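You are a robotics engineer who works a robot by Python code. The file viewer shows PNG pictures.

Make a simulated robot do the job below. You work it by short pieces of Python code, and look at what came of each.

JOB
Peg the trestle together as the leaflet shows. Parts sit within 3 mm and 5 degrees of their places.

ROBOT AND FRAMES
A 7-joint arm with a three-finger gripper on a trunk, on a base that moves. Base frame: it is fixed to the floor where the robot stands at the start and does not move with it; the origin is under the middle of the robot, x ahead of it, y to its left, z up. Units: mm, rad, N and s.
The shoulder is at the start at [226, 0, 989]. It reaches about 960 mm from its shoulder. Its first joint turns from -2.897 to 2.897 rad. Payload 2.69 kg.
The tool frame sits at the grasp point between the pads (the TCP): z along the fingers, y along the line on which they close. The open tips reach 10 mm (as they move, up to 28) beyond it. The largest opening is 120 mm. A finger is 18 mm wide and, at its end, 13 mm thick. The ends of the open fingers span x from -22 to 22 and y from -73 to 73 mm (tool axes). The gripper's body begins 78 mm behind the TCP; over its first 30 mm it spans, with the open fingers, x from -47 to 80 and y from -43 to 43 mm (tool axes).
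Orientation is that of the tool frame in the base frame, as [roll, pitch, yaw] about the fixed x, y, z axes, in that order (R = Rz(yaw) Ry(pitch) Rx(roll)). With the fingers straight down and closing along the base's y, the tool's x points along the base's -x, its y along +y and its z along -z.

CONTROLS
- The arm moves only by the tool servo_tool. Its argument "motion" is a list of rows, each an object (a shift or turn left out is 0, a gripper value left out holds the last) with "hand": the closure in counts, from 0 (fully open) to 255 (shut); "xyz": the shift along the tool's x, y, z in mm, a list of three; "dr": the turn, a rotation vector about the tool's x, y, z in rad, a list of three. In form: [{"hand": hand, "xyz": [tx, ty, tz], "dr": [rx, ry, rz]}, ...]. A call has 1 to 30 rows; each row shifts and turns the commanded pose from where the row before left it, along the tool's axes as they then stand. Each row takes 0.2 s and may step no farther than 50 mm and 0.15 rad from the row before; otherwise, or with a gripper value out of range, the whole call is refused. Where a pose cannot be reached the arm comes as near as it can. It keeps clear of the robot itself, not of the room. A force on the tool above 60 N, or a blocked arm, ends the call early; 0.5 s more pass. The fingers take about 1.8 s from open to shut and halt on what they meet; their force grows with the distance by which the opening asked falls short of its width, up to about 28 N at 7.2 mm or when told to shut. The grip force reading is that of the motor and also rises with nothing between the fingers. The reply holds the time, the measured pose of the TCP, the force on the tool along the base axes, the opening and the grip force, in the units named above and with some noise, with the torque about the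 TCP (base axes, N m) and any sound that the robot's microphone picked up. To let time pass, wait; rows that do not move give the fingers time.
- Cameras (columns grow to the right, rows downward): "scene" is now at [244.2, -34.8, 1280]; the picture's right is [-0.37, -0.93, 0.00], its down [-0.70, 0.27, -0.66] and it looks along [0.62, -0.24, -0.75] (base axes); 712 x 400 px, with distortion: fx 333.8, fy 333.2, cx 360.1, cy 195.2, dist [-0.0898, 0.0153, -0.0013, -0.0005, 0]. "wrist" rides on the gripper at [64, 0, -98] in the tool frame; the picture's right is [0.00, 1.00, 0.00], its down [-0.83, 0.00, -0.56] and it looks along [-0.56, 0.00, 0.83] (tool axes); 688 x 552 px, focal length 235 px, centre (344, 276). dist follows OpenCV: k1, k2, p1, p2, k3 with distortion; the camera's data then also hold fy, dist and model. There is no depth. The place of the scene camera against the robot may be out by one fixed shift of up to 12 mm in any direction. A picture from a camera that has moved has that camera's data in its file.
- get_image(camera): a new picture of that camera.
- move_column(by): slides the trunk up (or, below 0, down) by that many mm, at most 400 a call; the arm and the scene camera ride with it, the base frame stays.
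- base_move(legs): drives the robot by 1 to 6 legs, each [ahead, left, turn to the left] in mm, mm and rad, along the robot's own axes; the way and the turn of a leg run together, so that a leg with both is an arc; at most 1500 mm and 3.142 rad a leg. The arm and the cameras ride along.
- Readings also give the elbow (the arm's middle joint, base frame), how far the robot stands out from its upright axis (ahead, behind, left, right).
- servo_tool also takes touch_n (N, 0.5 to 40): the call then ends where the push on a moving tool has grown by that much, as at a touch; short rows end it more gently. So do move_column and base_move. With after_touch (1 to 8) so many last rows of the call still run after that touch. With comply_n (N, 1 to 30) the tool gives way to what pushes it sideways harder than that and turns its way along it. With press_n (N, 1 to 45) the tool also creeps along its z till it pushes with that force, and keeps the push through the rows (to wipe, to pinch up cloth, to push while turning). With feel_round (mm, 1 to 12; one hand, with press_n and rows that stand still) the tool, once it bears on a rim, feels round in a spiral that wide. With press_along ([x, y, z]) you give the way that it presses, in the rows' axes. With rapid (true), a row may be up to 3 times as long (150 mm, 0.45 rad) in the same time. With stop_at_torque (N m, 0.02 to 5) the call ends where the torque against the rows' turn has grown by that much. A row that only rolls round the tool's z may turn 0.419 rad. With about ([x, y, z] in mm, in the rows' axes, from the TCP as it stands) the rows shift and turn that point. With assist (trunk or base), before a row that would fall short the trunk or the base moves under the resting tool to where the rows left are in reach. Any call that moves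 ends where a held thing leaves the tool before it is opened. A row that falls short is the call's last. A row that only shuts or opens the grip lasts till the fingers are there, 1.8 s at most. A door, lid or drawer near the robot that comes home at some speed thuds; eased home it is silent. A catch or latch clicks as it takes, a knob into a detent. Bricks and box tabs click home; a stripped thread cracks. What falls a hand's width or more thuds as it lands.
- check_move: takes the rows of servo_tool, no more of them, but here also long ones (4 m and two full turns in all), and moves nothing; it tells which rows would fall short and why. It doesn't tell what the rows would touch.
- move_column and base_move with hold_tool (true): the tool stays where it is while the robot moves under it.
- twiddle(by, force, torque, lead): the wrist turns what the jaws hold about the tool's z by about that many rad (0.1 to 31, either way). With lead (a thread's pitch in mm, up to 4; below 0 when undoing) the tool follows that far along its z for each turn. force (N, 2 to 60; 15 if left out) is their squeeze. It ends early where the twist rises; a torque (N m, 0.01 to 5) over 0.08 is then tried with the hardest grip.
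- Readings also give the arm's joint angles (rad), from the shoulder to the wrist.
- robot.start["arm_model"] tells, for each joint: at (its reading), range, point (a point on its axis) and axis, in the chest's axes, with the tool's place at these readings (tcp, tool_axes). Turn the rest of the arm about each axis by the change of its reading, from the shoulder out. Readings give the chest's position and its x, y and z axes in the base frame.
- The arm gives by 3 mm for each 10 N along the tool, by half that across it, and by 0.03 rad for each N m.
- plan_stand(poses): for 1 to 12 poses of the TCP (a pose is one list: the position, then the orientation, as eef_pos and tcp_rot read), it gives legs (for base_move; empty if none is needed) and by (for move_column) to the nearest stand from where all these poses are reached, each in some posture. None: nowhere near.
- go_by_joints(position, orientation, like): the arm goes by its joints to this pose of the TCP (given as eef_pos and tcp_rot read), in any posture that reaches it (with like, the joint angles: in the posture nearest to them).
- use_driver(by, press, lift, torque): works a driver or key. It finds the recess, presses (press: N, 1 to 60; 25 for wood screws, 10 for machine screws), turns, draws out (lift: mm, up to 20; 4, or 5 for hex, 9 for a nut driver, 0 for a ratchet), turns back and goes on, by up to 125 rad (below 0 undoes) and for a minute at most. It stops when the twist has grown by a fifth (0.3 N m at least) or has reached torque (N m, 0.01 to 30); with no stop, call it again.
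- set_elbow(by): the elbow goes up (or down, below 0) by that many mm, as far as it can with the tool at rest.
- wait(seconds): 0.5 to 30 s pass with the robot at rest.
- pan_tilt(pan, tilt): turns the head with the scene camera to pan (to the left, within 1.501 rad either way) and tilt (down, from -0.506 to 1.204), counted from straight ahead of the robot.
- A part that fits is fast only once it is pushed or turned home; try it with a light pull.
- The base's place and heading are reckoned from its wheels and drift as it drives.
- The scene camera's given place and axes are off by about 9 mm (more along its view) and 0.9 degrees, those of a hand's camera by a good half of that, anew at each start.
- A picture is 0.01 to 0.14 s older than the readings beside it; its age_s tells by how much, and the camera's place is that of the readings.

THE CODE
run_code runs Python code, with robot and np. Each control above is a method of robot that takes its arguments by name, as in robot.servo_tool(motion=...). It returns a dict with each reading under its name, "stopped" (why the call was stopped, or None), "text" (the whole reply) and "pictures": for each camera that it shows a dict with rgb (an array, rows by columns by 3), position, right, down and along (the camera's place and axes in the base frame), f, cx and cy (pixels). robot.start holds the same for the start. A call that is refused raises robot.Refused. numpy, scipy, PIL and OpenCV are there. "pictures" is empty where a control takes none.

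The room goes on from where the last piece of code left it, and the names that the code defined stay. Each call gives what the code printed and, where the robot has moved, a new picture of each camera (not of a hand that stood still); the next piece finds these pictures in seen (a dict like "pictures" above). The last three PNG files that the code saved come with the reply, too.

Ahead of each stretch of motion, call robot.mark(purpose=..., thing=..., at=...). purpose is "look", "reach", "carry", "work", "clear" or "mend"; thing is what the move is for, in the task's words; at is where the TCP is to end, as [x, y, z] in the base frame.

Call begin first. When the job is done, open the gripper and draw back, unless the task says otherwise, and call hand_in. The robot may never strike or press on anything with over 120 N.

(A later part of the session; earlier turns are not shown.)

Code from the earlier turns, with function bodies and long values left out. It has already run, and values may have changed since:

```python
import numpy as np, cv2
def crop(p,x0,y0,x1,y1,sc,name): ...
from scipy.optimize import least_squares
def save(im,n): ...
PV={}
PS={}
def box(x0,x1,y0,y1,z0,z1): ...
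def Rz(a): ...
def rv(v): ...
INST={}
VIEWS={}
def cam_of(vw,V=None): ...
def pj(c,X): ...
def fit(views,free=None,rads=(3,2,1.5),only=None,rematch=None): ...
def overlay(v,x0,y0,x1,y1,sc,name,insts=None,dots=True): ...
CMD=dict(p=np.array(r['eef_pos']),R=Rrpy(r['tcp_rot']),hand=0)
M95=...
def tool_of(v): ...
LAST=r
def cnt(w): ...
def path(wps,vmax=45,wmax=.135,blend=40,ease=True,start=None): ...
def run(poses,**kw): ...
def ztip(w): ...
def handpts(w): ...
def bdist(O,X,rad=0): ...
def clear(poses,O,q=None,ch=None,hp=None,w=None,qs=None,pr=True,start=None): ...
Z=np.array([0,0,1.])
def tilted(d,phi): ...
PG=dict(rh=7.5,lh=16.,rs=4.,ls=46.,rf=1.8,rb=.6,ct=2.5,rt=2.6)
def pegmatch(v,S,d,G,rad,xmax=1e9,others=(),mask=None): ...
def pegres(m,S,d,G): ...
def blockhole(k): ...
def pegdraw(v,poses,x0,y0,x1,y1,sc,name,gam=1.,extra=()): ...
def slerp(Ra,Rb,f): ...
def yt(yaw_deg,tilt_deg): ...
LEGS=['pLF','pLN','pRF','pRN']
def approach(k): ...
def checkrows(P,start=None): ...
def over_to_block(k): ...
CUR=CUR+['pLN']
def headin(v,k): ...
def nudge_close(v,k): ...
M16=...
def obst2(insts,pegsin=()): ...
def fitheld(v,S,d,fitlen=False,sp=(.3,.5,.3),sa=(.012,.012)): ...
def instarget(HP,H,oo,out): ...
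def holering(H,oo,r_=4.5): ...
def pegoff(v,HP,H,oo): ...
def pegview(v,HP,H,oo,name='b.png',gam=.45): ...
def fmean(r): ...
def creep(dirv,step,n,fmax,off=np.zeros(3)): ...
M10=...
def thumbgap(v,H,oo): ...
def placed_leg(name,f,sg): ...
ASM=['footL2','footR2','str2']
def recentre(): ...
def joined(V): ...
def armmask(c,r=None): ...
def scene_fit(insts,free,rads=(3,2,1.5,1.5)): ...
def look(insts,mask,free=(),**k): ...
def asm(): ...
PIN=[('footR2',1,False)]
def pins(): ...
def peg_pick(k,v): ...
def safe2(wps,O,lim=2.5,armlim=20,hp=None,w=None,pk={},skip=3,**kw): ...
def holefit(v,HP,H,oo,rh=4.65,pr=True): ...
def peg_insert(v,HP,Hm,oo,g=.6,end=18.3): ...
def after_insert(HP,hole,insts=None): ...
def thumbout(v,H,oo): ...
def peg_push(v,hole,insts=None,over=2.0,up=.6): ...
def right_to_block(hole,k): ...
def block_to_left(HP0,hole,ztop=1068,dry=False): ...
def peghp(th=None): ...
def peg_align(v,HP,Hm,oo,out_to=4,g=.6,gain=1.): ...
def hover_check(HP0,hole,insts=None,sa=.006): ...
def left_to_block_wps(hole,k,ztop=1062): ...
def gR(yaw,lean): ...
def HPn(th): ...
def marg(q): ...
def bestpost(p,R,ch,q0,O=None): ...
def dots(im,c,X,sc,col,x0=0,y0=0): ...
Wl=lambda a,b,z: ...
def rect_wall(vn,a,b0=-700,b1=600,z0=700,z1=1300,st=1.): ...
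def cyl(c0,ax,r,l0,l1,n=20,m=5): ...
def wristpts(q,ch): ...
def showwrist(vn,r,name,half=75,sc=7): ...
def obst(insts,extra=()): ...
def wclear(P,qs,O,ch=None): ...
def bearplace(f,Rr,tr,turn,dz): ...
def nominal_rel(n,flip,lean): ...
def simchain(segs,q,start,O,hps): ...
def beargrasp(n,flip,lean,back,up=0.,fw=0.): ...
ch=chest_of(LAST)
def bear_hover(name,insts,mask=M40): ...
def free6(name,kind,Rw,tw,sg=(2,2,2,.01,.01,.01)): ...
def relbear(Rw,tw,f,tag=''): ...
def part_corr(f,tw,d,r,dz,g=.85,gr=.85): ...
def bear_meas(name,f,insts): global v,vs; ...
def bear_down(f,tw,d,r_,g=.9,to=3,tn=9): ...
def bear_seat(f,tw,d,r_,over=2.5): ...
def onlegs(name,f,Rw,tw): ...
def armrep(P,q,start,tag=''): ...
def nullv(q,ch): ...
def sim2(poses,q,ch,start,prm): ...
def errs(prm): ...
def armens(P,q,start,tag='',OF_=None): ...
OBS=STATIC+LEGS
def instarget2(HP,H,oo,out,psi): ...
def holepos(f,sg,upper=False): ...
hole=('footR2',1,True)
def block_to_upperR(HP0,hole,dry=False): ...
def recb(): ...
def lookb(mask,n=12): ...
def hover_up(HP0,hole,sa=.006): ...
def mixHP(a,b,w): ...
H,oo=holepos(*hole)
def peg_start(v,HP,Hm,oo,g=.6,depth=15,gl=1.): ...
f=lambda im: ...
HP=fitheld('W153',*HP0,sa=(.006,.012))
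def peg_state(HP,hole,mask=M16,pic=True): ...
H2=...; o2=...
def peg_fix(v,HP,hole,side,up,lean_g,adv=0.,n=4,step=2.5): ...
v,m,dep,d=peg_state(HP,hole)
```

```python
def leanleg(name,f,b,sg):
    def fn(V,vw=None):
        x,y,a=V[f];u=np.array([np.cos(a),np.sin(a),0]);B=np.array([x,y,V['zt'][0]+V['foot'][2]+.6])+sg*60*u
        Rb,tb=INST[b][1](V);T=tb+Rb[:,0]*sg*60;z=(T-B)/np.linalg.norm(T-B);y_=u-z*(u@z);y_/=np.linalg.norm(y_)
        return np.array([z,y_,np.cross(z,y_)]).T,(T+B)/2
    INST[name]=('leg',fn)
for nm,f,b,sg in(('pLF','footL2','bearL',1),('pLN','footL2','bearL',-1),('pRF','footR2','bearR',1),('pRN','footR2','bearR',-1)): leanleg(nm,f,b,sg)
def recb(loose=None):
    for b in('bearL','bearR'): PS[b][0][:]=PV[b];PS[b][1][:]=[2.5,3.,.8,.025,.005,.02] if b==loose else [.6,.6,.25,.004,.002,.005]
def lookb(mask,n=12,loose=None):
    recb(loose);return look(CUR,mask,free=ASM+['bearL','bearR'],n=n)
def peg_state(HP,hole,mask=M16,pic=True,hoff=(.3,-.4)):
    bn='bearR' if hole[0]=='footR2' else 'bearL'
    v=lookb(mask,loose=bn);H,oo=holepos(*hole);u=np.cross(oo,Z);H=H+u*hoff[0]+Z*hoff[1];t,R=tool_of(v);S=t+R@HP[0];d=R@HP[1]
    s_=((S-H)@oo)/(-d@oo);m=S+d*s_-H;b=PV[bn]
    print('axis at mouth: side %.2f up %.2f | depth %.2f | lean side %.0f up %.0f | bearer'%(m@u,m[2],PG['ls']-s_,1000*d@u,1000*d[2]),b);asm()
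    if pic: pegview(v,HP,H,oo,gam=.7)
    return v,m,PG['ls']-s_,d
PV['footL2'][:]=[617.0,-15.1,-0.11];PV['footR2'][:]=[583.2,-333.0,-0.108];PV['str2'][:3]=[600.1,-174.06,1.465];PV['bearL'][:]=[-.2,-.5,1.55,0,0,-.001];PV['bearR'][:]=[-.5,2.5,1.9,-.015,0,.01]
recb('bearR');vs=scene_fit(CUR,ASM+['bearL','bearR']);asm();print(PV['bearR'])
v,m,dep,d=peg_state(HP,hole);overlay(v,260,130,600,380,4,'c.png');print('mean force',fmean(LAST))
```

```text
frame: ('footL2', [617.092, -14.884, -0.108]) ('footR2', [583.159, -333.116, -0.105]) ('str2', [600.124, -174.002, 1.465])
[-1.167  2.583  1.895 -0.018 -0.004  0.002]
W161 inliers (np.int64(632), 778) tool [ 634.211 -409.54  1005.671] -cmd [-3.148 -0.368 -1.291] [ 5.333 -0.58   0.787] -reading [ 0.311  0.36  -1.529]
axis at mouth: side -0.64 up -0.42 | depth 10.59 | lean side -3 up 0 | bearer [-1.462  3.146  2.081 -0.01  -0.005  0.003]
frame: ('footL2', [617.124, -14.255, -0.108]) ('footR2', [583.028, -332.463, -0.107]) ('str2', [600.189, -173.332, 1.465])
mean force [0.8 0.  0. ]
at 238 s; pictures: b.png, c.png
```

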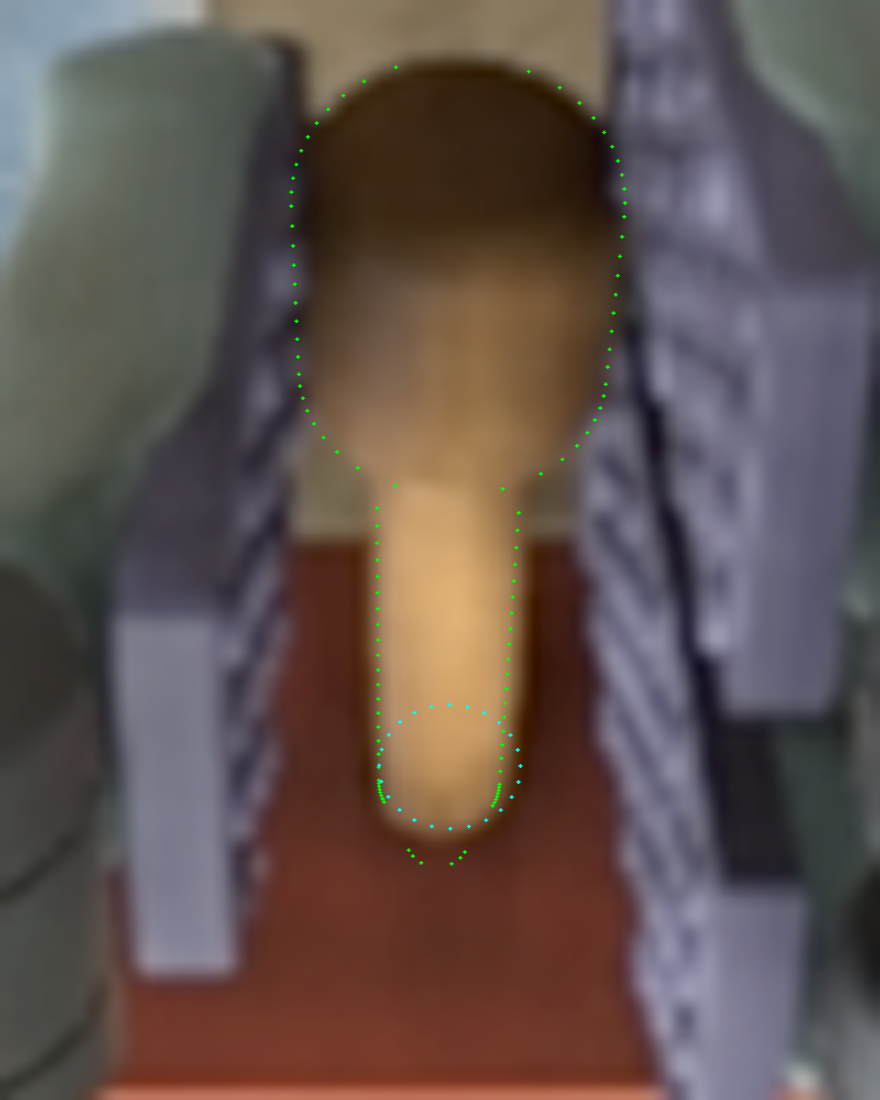

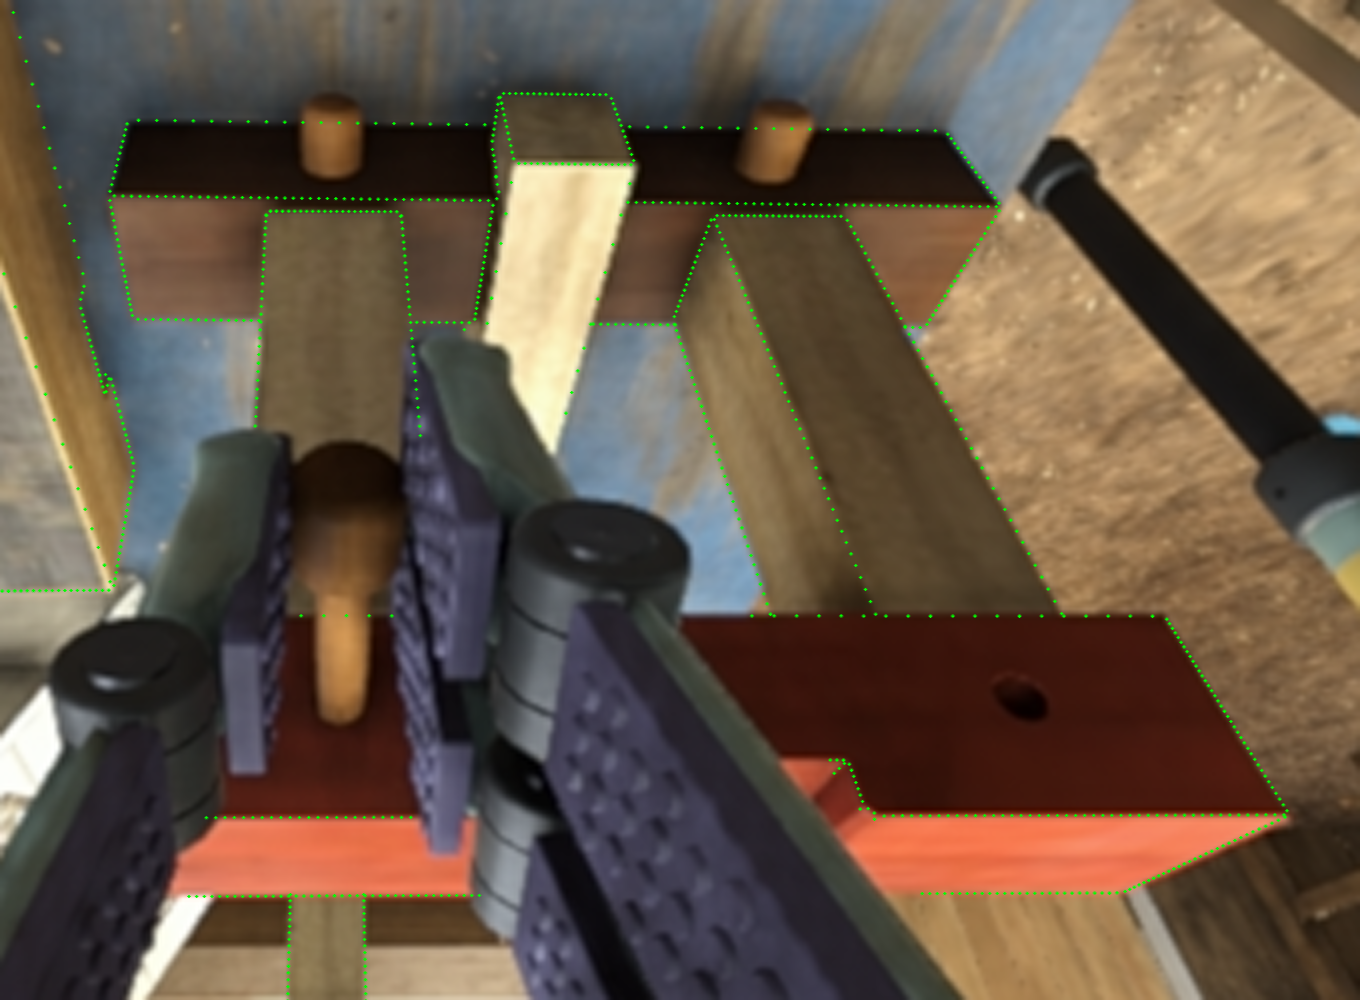

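```python
peg_fix(v,HP,hole,-1.2,.4,0.,adv=4.,step=2.)
recb('bearR');vs=scene_fit(CUR,ASM+['bearL','bearR']);print('scene',PV['bearR'])
v,m,dep,d=peg_state(HP,hole)
```

```text
t 238.9 pos [635.3, -406.0, 1005.4] dpos [-3.7 -0.7 -2. ] drot(mrad) [ 4.5 -0.9  2.2] F [0.6, 0.0, -1.9] T [-0.07, -0.03, -0.03] grip 15.7 28.5
    q [-0.346, 1.958, 1.375, 1.777, 1.218, 2.012, 0.197] elbow [566.6, -133.5, 1177.8] chest z 1035.4
    >> ["joints allow a turn about the tool's z of: [2.793, -3.142]"]
scene [-0.256  2.322  2.09  -0.012 -0.007  0.01 ]
W163 inliers (np.int64(642), 810) tool [ 636.85  -405.026 1005.558] -cmd [-2.118  0.293 -1.804] [4.641 0.011 2.167] -reading [1.55  0.974 0.158]
axis at mouth: side -1.46 up -0.43 | depth 15.04 | lean side -10 up -1 | bearer [-0.413  2.846  1.924 -0.007 -0.006  0.011]
frame: ('footL2', [617.163, -14.007, -0.106]) ('footR2', [583.105, -332.315, -0.107]) ('str2', [600.256, -173.126, 1.465])
at 239 s; pictures: scene, wrist, b.png
```

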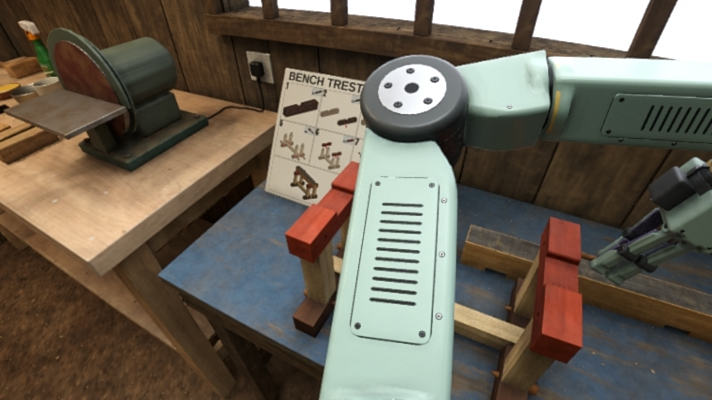

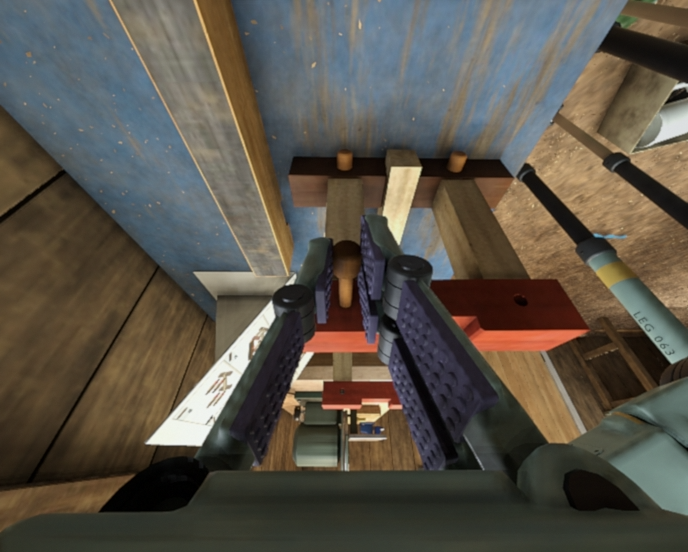

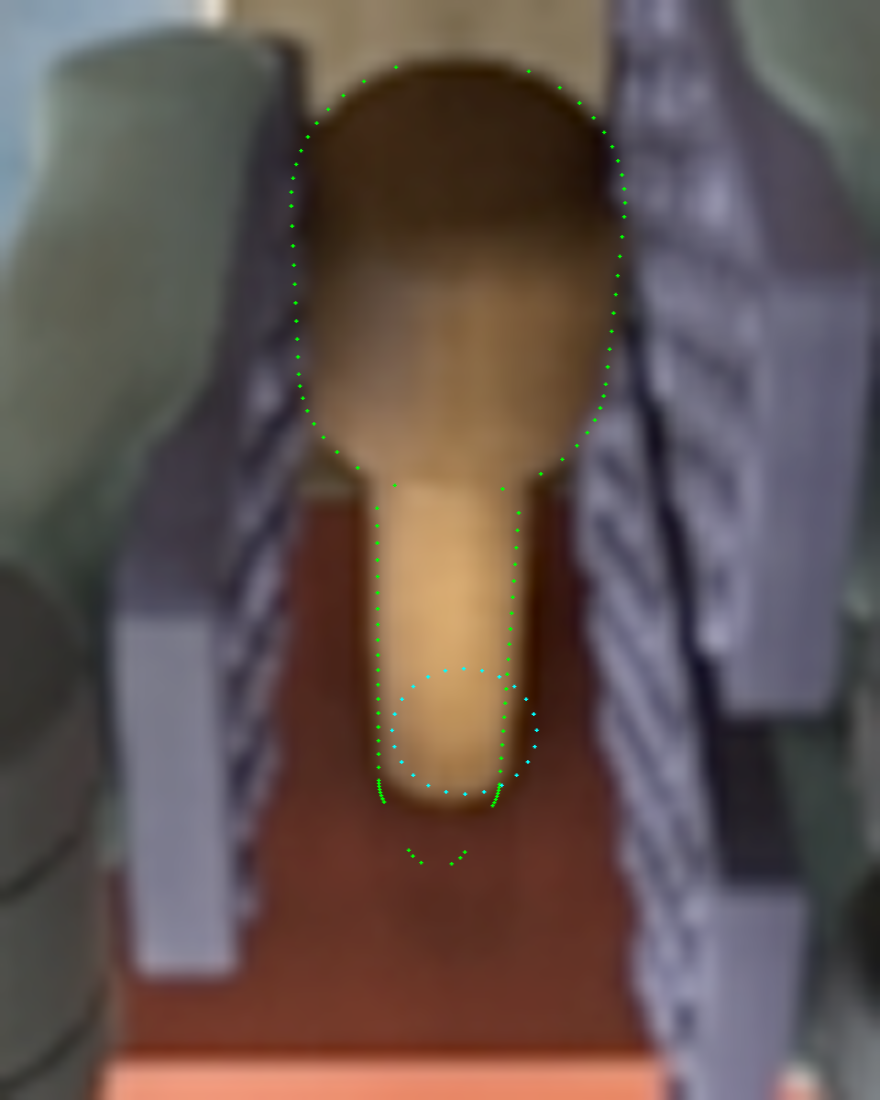

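```python
peg_fix(v,HP,hole,.3,-.3,0.,adv=8.,step=2.7)
recb('bearR');vs=scene_fit(CUR,ASM+['bearL','bearR']);print('scene',PV['bearR'])
v,m,dep,d=peg_state(HP,hole,hoff=(-.5,-.2))
```

```text
t 240.1 pos [636.1, -398.9, 1005.2] dpos [-3.3 -1.6 -1.9] drot(mrad) [ 2.4 -1.8  1.8] F [0.0, 0.4, -1.2] T [-0.12, 0.05, 0.01] grip 15.7 27.8
    q [-0.367, 1.957, 1.368, 1.791, 1.218, 2.011, 0.202] elbow [566.2, -125.5, 1175.4] chest z 1035.3
    >> ["joints allow a turn about the tool's z of: [2.793, -3.142]"]
scene [ 0.089  2.356  1.657 -0.015 -0.005  0.016]
W165 inliers (np.int64(701), 846) tool [ 636.905 -398.707 1005.176] -cmd [-2.531 -1.38  -1.886] [ 3.003 -0.813  2.302] -reading [ 0.805  0.193 -0.024]
axis at mouth: side 0.09 up -0.55 | depth 21.18 | lean side -14 up -2 | bearer [-0.407  2.747  1.615 -0.012 -0.001  0.015]
frame: ('footL2', [616.783, -14.104, -0.107]) ('footR2', [583.061, -332.422, -0.107]) ('str2', [600.041, -173.23, 1.466])
at 240 s; pictures: scene, wrist, b.png
```

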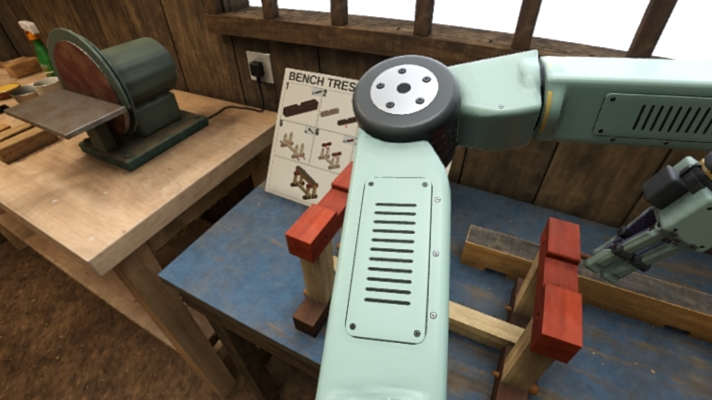

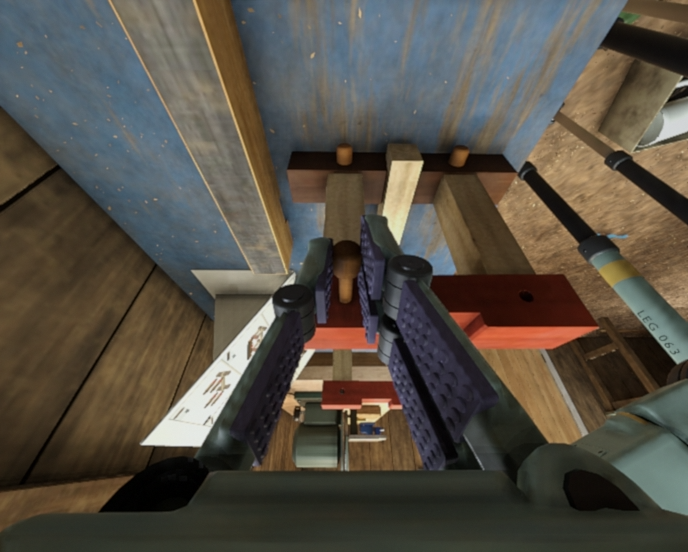

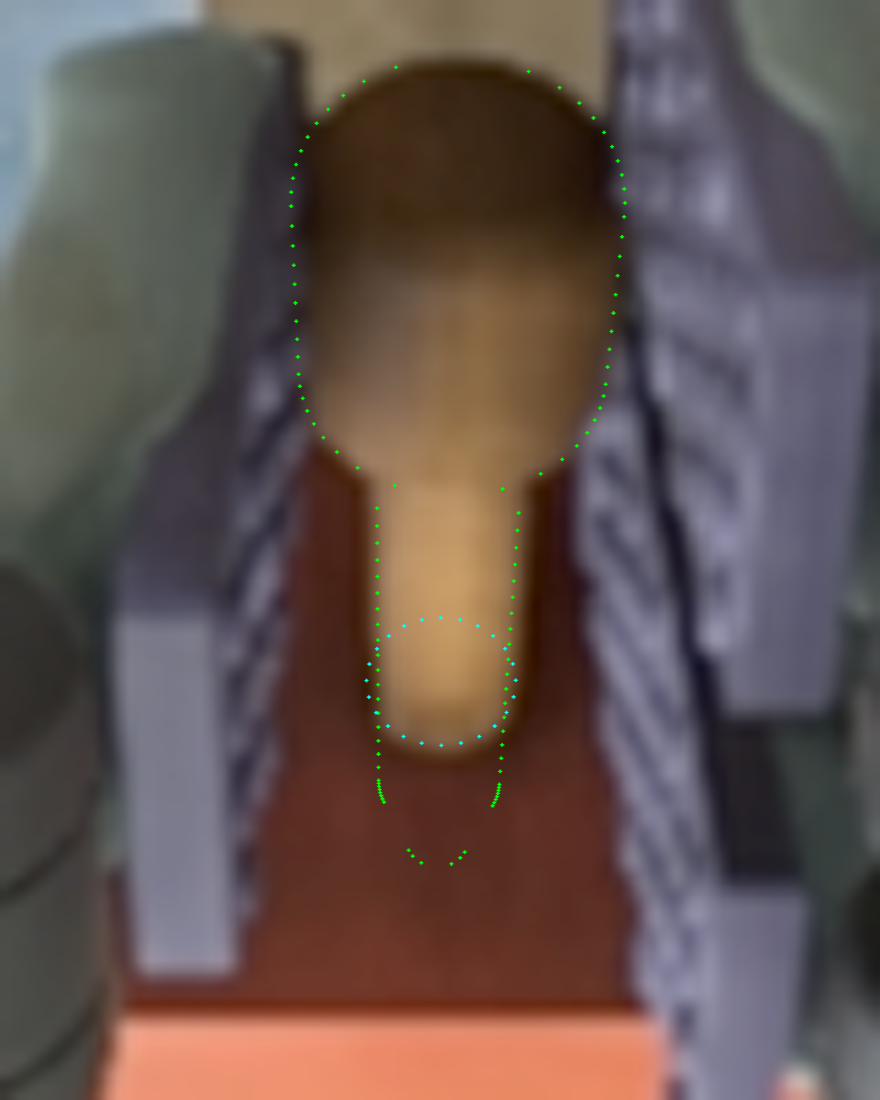

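```python
peg_fix(v,HP,hole,0.,.1,0.,adv=9.5,step=3.2)
recb('bearR');vs=scene_fit(CUR,ASM+['bearL','bearR']);print('scene',PV['bearR'])
v,m,dep,d=peg_state(HP,hole,hoff=(-.5,-.2),pic=False)
```

```text
t 241.4 pos [636.2, -388.7, 1005.8] dpos [-4.1 -0.8 -1.4] drot(mrad) [ 4.4 -2.  -0.2] F [1.1, -1.0, -1.1] T [-0.08, -0.01, 0.02] grip 15.7 28.1
    q [-0.403, 1.986, 1.381, 1.81, 1.199, 1.983, 0.225] elbow [558.5, -114.7, 1187.7] chest z 1034.1
    >> ["joints allow a turn about the tool's z of: [2.793, -3.316]"]
scene [-0.507  0.952  1.363 -0.004 -0.002  0.004]
W167 inliers (np.int64(740), 881) tool [ 636.994 -388.222 1005.072] -cmd [-3.314 -0.356 -2.091] [ 6.084 -1.836  1.709] -reading [ 0.794  0.478 -0.728]
axis at mouth: side 0.37 up 0.18 | depth 34.32 | lean side -5 up 1 | bearer [-1.095  1.214  1.279  0.003  0.     0.004]
frame: ('footL2', [616.707, -14.383, -0.106]) ('footR2', [583.184, -332.681, -0.105]) ('str2', [600.031, -173.502, 1.466])
at 241 s; pictures: scene, wrist
```

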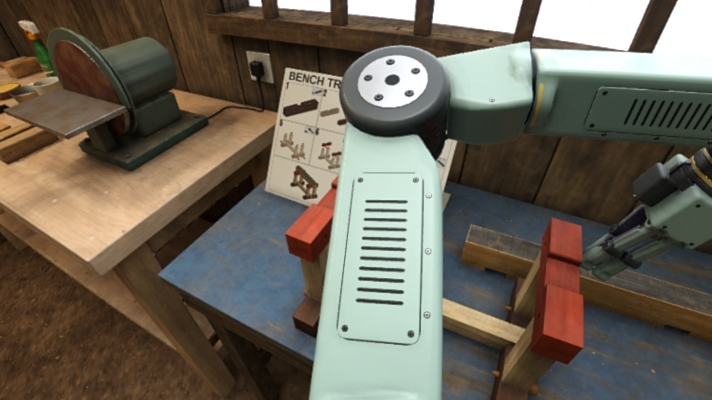

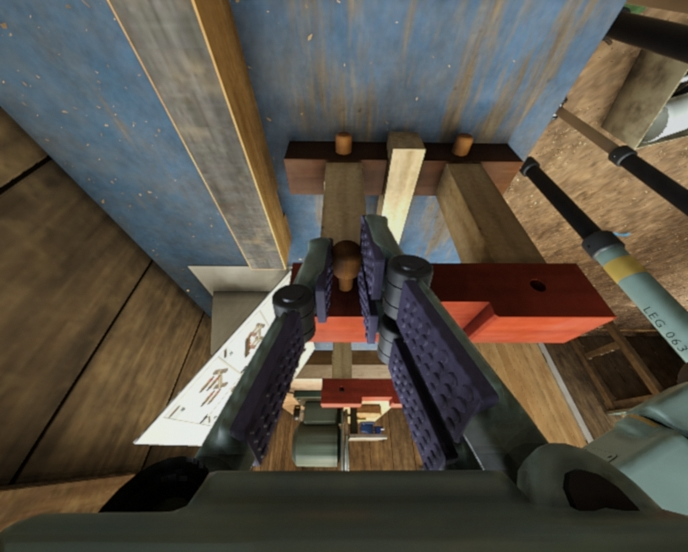

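```python
def peg_push_up(v,hole,over=1.0,up=3.0):
    bn='bearR' if hole[0]=='footR2' else 'bearL'
    H,oo=holepos(*hole);y=CMD['R'][:,1];p0=CMD['p'].copy();R0=CMD['R'];g=thumbout(v,H,oo);fin=16-over-g;b=p0+y*11.5+Z*up;o=37-g
    rows=[(p0,R0,cnt(23)),(p0+oo*o*.5,R0,cnt(23)),(p0+oo*o+y*1,R0,cnt(23)),(b+oo*(o+2),R0,cnt(10)),(b+oo*(o-1),R0,cnt(10))]
    rows+=[(b+oo*(fin+s_),R0) for s_ in(16,11,6.5,3.5,1.5,0,0,0)]
    r=run(rows);F=fmean(r)@oo;print('push force',round(F,1))
    v=lookb(M10,loose=bn);g=thumbgap(v,*holepos(*hole));print(PV[bn]);asm();PIN.append(hole);return v,g,F
robot.mark(purpose='work',thing='peg',at=(holepos(*hole)[0]+holepos(*hole)[1]*25).round().tolist())
v,g,F=peg_push_up(v,hole)
recb('bearR');vs=scene_fit(CUR,ASM+['bearL','bearR']);print('scene',PV['bearR'])
H,oo=holepos(*hole);c=cam_of(VIEWS[vs]);uv=pj(c,(H-oo*30)[None])[0].astype(int);pegdraw(vs,[(H-Z*.6,-oo)],uv[0]-30,uv[1]-25,uv[0]+60,uv[1]+35,12,'a.png',gam=.8)
```

```text
t 244.4 pos [624.6, -391.1, 1010.3] dpos [-4.1 -2.3  0.1] drot(mrad) [ 2.5 -0.7  0.2] F [-0.1, -1.8, 0.8] T [-0.02, -0.04, -0.01] grip 8.8 0.1
    q [-0.403, 1.995, 1.365, 1.831, 1.175, 1.986, 0.197] elbow [558.8, -114.4, 1188.1] chest z 1034.1
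    >> ['mean force: [-0.44, -1.93, 1.5]', "joints allow a turn about the tool's z of: [2.793, -3.142]"]
push force 2.0
W168 inliers (np.int64(452), 615) tool [ 625.797 -391.755 1009.755] -cmd [-2.861 -2.999 -0.408] [ 4.863 -0.056  2.409] -reading [ 1.197 -0.655 -0.545]
thumb corner: side -0.5 up -0.5 out 23.5
[-1.639  2.829  1.527  0.034 -0.001  0.027]
frame: ('footL2', [616.683, -11.883, -0.104]) ('footR2', [583.462, -329.323, -0.105]) ('str2', [599.812, -170.849, 1.465])
scene [-0.348  7.039  1.58   0.018 -0.003  0.023]
at 244 s; pictures: scene, wrist, a.png
```

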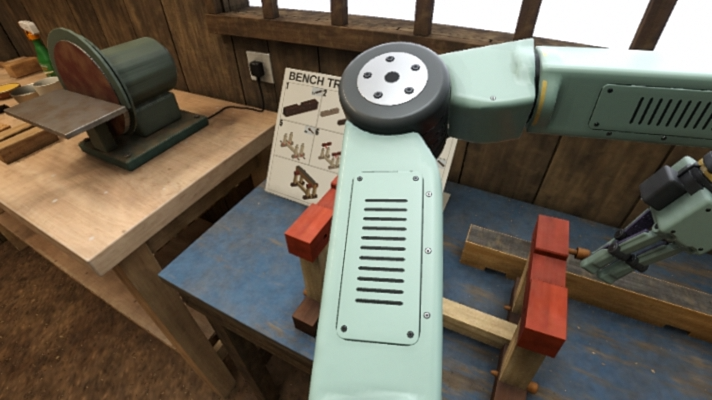

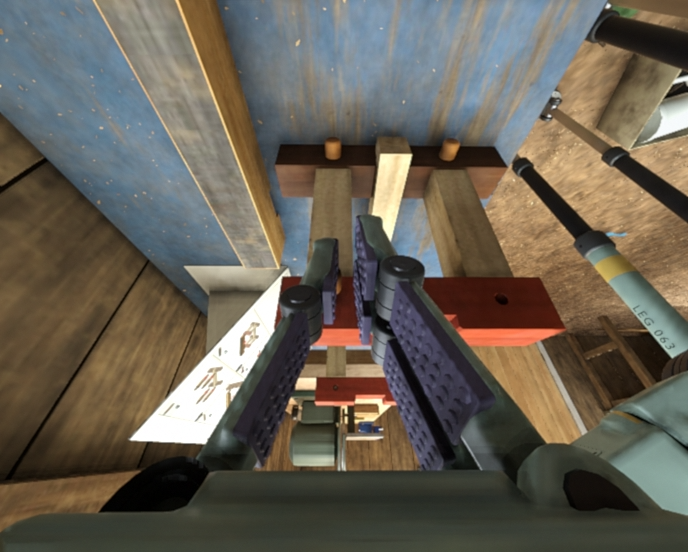

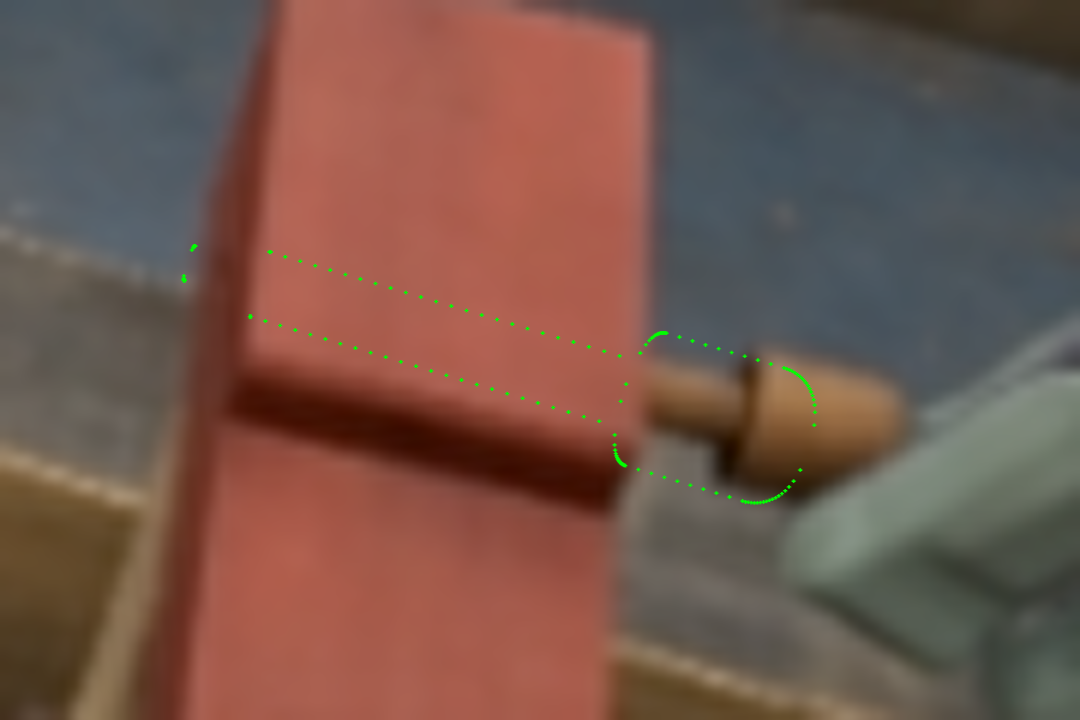

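```python
PIN.remove(hole)
def rectplane(vn,y,x0=-35,x1=35,z0=-25,z1=40,st=.08):
    c=cam_of(VIEWS[vn]);t,R=tool_of(vn);Xg,Zg=np.meshgrid(np.arange(x0,x1,st),np.arange(z0,z1,st));X=np.stack([Xg.ravel(),np.full(Xg.size,y),Zg.ravel()],1)@R.T+t
    uv=pj(c,X).astype(np.float32);im=cv2.remap(VIEWS[vn]['p']['rgb'],uv[:,0].reshape(Xg.shape),uv[:,1].reshape(Xg.shape),cv2.INTER_CUBIC);im=(255*(im/255.)**.6).astype(np.uint8)
    for x in range(x0,x1,5):
        for z in range(z0,z1,5): cv2.circle(im,(int((x-x0)/st),int((z-z0)/st)),3 if x==0 or z==0 else 1,(255,255,0),-1)
    return im
save(np.hstack([rectplane('W125',28.7),rectplane('W125',-28.7)]),'a.png');print([(w,round(ztip(w),1)) for w in(16,40,57,66,75,85,95)])
crop(VIEWS['S129']['p'],320,150,380,220,14,'b.png')
```

```text
[(16, 28.0), (40, 27.9), (57, 26.9), (66, 26.0), (75, 24.6), (85, 22.6), (95, 19.9)]
at 244 s; pictures: a.png, b.png
```

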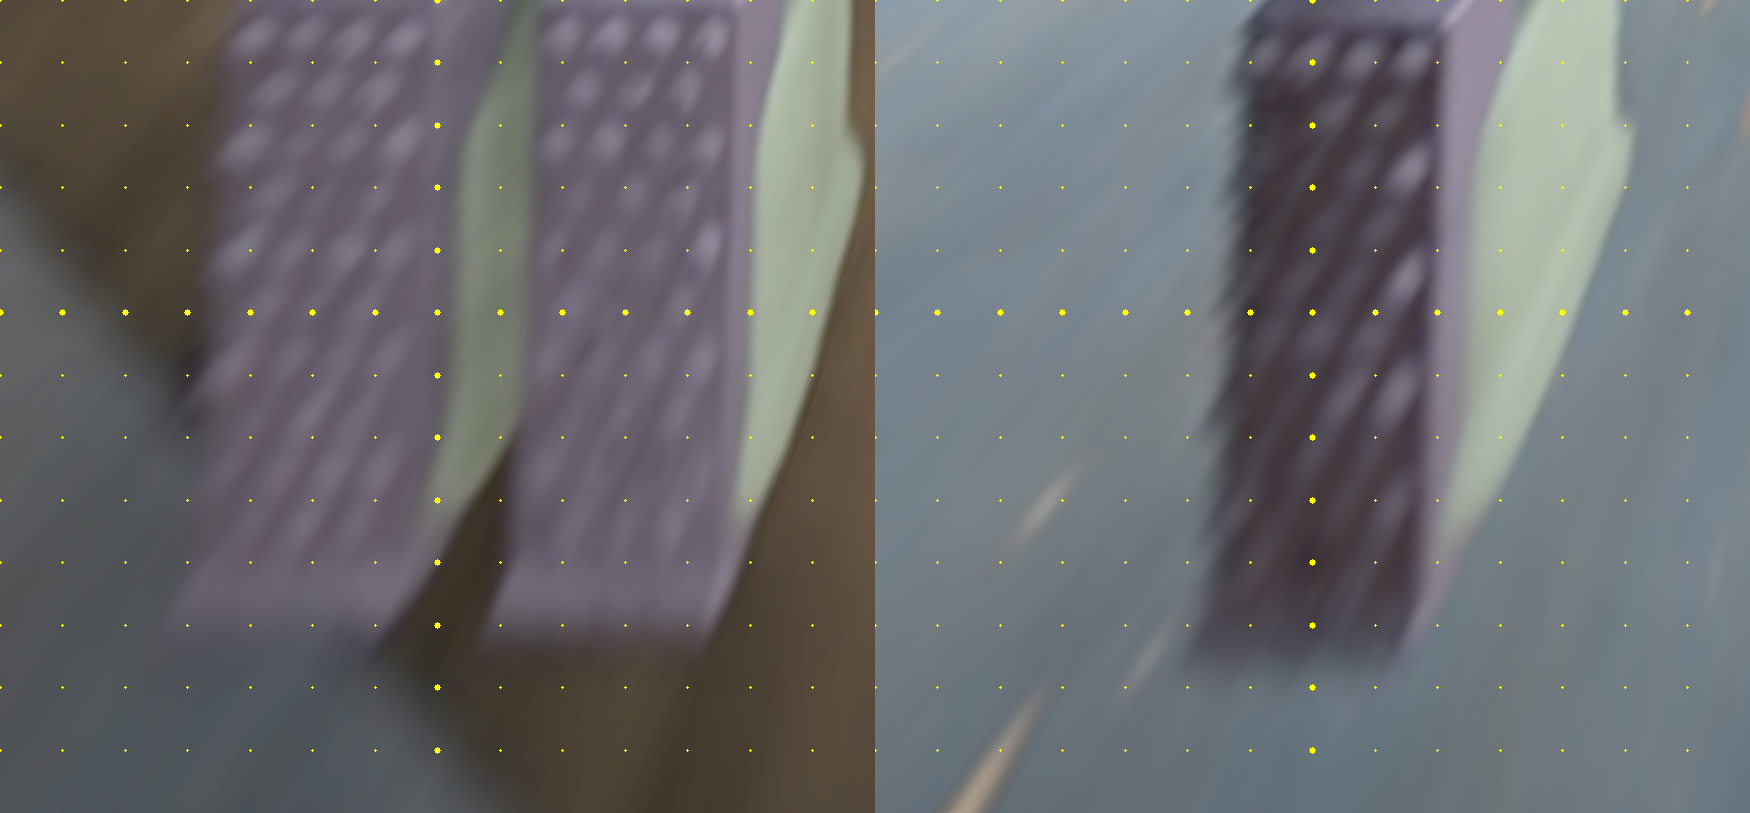

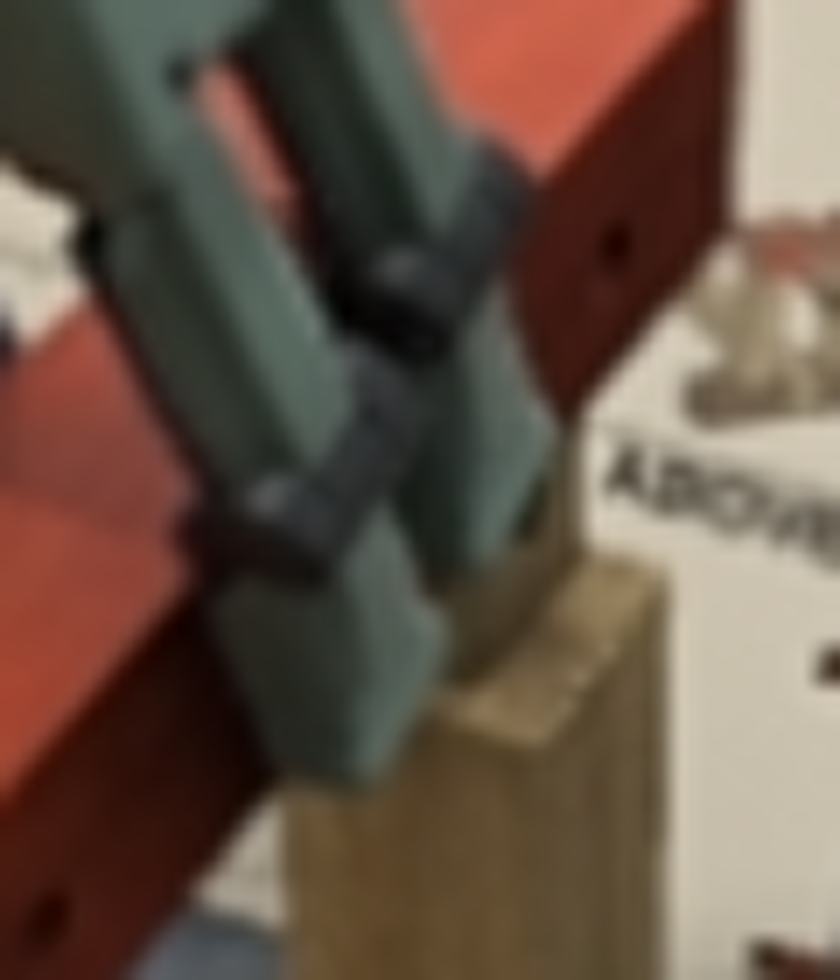

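```python
PV['footL2'][:]=[617.0,-14.9,-0.109];PV['footR2'][:]=[583.2,-333.0,-0.107];PV['str2'][:]=[600.1,-174.0,1.465,811.56,-.005];PV['bearL'][:]=[-.2,-.5,1.55,0,0,-.001];PV['bearR'][:]=[-.3,.4,1.5,0,0,0]
def pinchpose(hole,w,tilt,xo,gap=0.,up=0.,zc=8.5):
    """pads w apart, the inner one gap off the bearer's inner face; hole axis at tool x=xo, zc behind the tips"""
    H,oo=holepos(*hole);Rb,tb=INST['bearR' if hole[0]=='footR2' else 'bearL'][1](PV);R=tilted(Rb[:,0],tilt)
    C=H-Z*.3+oo*(-40-gap+w/2);return C-R@[xo,0,ztip(w)-zc]+Z*up,R
H,oo=holepos(*hole);O=obst2(OBS,pins());O.append(('pegout',Rz(np.arctan2(oo[1],oo[0])),H,box(0,34,-8,8,-8,8)));OF=[x for x in O if x[0] in LEGS+['bearL','bearR','beam0']]
p0,R0=CMD['p'],CMD['R'];q=np.array(LAST['joint angles'])
for tl in(0,.2,.35):
    ph,Rh=pinchpose(hole,88,tl,16,gap=7.5,up=42)
    back=[(p0+oo*s_-Z*min(s_,16)*.17,R0) for s_ in(2.5,6,10,13,15.5,18)];st=(*back[-1],CMD['hand'])
    s1=[(p0+oo*30+Z*5,None),(p0+oo*25+Z*55,slerp(R0,Rh,.3),cnt(45)),(ph+Z*14+oo*8,slerp(R0,Rh,.9),cnt(88)),(ph,Rh)]
    P=[(*x,CMD['hand']) for x in back]+path(s1,start=st,blend=25,vmax=49,wmax=.147,ease=1.5);qs=armens(P,q,(p0,R0),tl);clear(P[6:],O,qs=qs[6:])
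    print([bdist(O,handpts(120*(1-x[2]/255))[0]@x[1].T+x[0])[0] for x in P],bestpost(*pinchpose(hole,57,tl,16),ch,qs[-1][0]))
```

```text
0 23 113@0 end z1243 jl0.00 ik0.000 | 95@22 end z1191 jl0.03 ik0.000 | 85@22 end z1180 jl0.04 ik0.000 | 87@22 end z1183 jl0.04 ik0.000
  n 17 {'fing': (0.8, 'pegout', 0), 'body': (102.8, 'bearR', 0), 'arm': (87.2, 'bearL', 16), 'jl': (0.04, 'j2', 4), 'ikerr': (-0.0, '', 0)} maxdq 0.13 
     q [-0.707  1.96   1.169  1.907  1.06   1.789 -1.23 ] elbow [ 515.  -24. 1184.]
[-5.9, -5.9, -5.6, -5.1, -4.6, -3.0, 0.8, 7.7, 17.0, 29.6, 40.0, 36.1, 31.8, 28.6, 27.3, 27.1, 26.9, 25.8, 19.3, 16.0, 14.7, 14.2, 14.0] (11, np.float64(0.25), 'j2', [-0.74, 1.91, 1.22, 1.98, 1.11, 1.74, -1.23], [515.0, -10.0, 1165.0])
0.2 23 113@0 end z1243 jl0.01 ik0.000 | 85@22 end z1181 jl0.04 ik0.000 | 75@22 end z1170 jl0.06 ik0.000 | 79@22 end z1175 jl0.05 ik0.000
  n 17 {'fing': (0.8, 'pegout', 0), 'body': (97.4, 'bearR', 16), 'arm': (79.5, 'bearL', 16), 'jl': (0.05, 'j2', 4), 'ikerr': (-0.0, '', 0)} maxdq 0.14 
     q [-0.755  1.928  1.093  2.065  1.217  1.738 -1.313] elbow [ 508.   -7. 1175.]
[-5.9, -5.9, -5.6, -5.1, -4.6, -3.0, 0.8, 7.6, 17.2, 30.1, 41.0, 36.7, 32.0, 29.0, 27.6, 26.2, 24.7, 22.3, 15.5, 12.1, 10.9, 10.5, 10.3] (13, np.float64(0.29), 'j2', [-0.79, 1.88, 1.15, 2.14, 1.28, 1.69, -1.33], [506.0, 6.0, 1156.0])
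0.35 23 113@0 end z1239 jl0.02 ik0.000 | 78@22 end z1173 jl0.04 ik0.000 | 68@22 end z1163 jl0.07 ik0.000 | 73@22 end z1168 jl0.05 ik0.000
  n 17 {'fing': (0.8, 'pegout', 0), 'body': (84.5, 'bearR', 16), 'arm': (73.6, 'bearL', 16), 'jl': (0.06, 'j2', 3), 'ikerr': (-0.0, '', 0)} maxdq 0.14 
     q [-0.785  1.906  1.054  2.182  1.341  1.708 -1.379] elbow [ 503.    3. 1169.]
[-5.9, -5.9, -5.6, -5.1, -4.6, -3.0, 0.8, 7.6, 17.3, 30.5, 41.8, 37.2, 32.0, 28.3, 26.4, 24.5, 22.5, 19.6, 12.5, 9.5, 8.7, 8.5, 8.4] (13, np.float64(0.31), 'j4', [-0.82, 1.86, 1.12, 2.26, 1.41, 1.67, -1.4], [501.0, 16.0, 1150.0])
at 244 s; pictures: none, as the robot has not moved
```

```python
tl=.2;ph,Rh=pinchpose(hole,88,tl,16,gap=7.5,up=42)
back=[(p0+oo*s_-Z*min(s_,16)*.17,R0) for s_ in(2.5,6,9.5,12.5,15,17,19.5)];st=(*back[-1],CMD['hand'])
s1=[(p0+oo*32+Z*5,None),(p0+oo*25+Z*55,slerp(R0,Rh,.3),cnt(45)),(ph+Z*14+oo*8,slerp(R0,Rh,.9),cnt(88)),(ph,Rh)]
P=[(*x,CMD['hand']) for x in back]+path(s1,start=st,blend=25,vmax=49,wmax=.147,ease=1.5);checkrows(P)
robot.mark(purpose='mend',thing='peg',at=pinchpose(hole,57,tl,16)[0].round().tolist())
r=run(P)
M88=cv2.dilate(M95.astype(np.uint8),np.ones((3,25),np.uint8))>0
recb();vs=scene_fit(CUR,ASM+['bearL','bearR']);print('scene',PV['bearR']);asm()
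v=lookb(M88,loose='bearR');print(PV['bearR']);asm();overlay(v,100,60,600,480,3,'a.png')
```

```text
check: every row is in reach
t 249.4 pos [618.5, -355.0, 1037.0] dpos [-4.1 -1.6 -2.1] drot(mrad) [8.9 4.1 2.7] F [0.7, 0.6, -0.3] T [0.01, -0.01, -0.01] grip 87.9 0.0
    q [-0.775, 1.972, 1.112, 2.07, 1.187, 1.703, -1.307] elbow [498.6, -6.0, 1188.1] chest z 1033.4
    >> ["joints allow a turn about the tool's z of: [4.363, -1.745]"]
scene [-0.422  0.155  1.466  0.001 -0.     0.001]
frame: ('footL2', [616.646, -14.689, -0.104]) ('footR2', [583.2, -333.093, -0.105]) ('str2', [599.919, -173.893, 1.466])
W171 inliers (np.int64(937), 1094) tool [ 620.532 -354.237 1037.824] -cmd [-2.086 -0.81  -1.286] [10.601  4.604  1.945] -reading [2.032 0.763 0.824]
[-0.211 -0.938  1.044 -0.005  0.004  0.002]
frame: ('footL2', [617.156, -14.06, -0.107]) ('footR2', [583.312, -332.655, -0.107]) ('str2', [600.236, -173.421, 1.465])
at 249 s; pictures: scene, wrist, a.png
```

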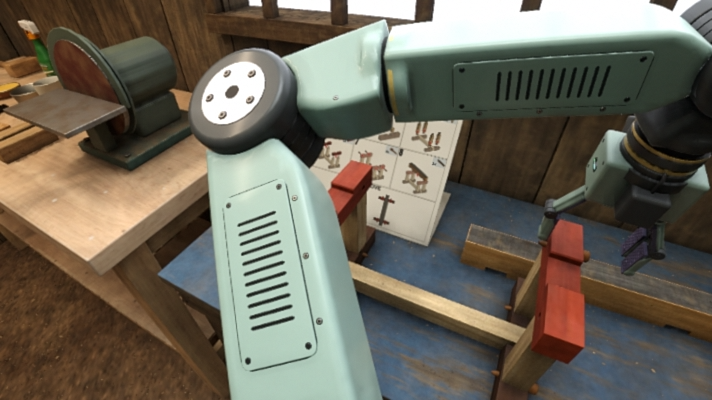

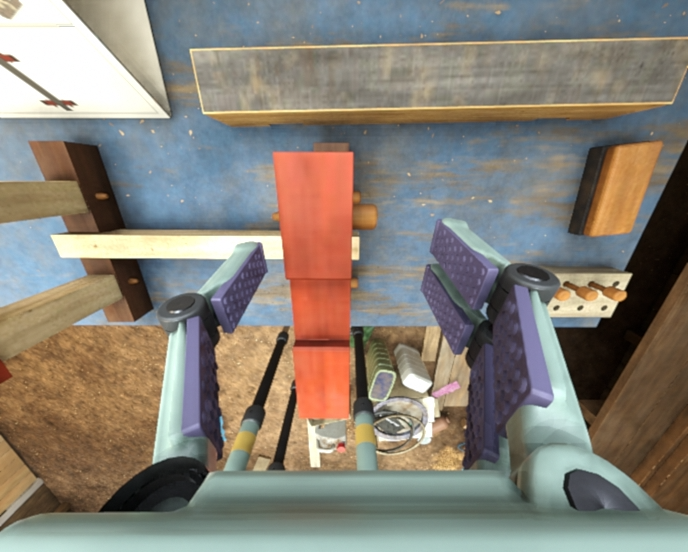

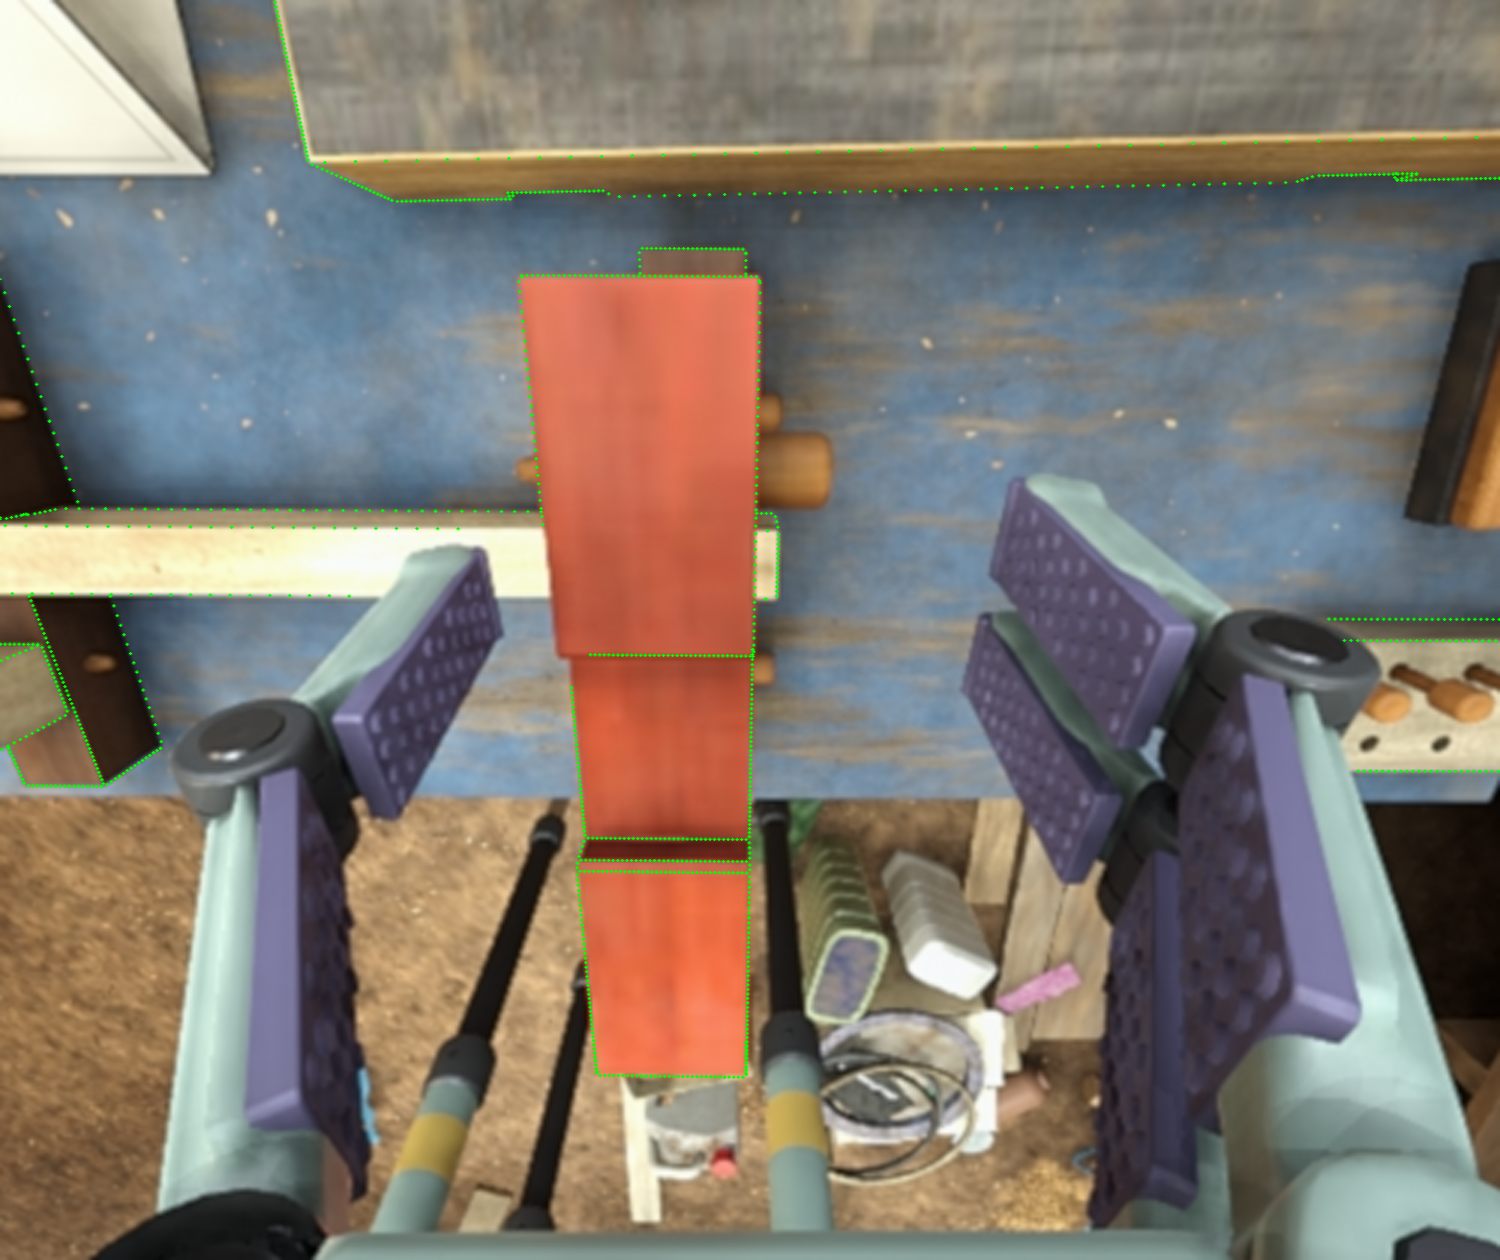

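```python
def pegseat(vn,hole,name=None,sc=14,box_=(45,28),gam=.8):
    H,oo=holepos(*hole);H=H-Z*.5;u=np.cross(oo,Z);c=cam_of(VIEWS[vn]);best=None
    for s0 in(0,3,7):
        x=np.array([s0,0,0.])
        for rad in(3,2,1.5):
            S=H+oo*x[0]+u*x[1]+Z*x[2];m=pegmatch(vn,S,-oo,PG,rad,xmax=-5,mask=np.zeros(VIEWS[vn]['img'].shape[:2],bool))
            x=least_squares(lambda x:np.r_[pegres(m,H+oo*x[0]+u*x[1]+Z*x[2],-oo,PG),x[1:]/.6*.5],x,loss='soft_l1',f_scale=.4).x
        sc_=(np.abs(pegres(m,H+oo*x[0]+u*x[1]+Z*x[2],-oo,PG))<.3).sum()
        if best is None or sc_>best[0]: best=(sc_,x)
    print(hole,'shoulder out %.2f side %.2f up %.2f'%tuple(best[1]),best[0])
    if name:
        uv=pj(c,(H-oo*14)[None])[0].astype(int);pegdraw(vn,[(H,-oo)],max(uv[0]-box_[0]-20,0),max(uv[1]-box_[1],0),uv[0]+box_[0]+15,uv[1]+box_[1],sc,name,gam=gam)
    return best[1]
pegseat(v,hole,'a.png',sc=11);pegseat(vs,hole,'b.png',box_=(25,20))
```

```text
('footR2', 1, True) shoulder out -1.03 side -0.53 up 0.22 49
('footR2', 1, True) shoulder out -1.42 side -0.06 up 0.08 44
at 249 s; pictures: a.png, b.png
```

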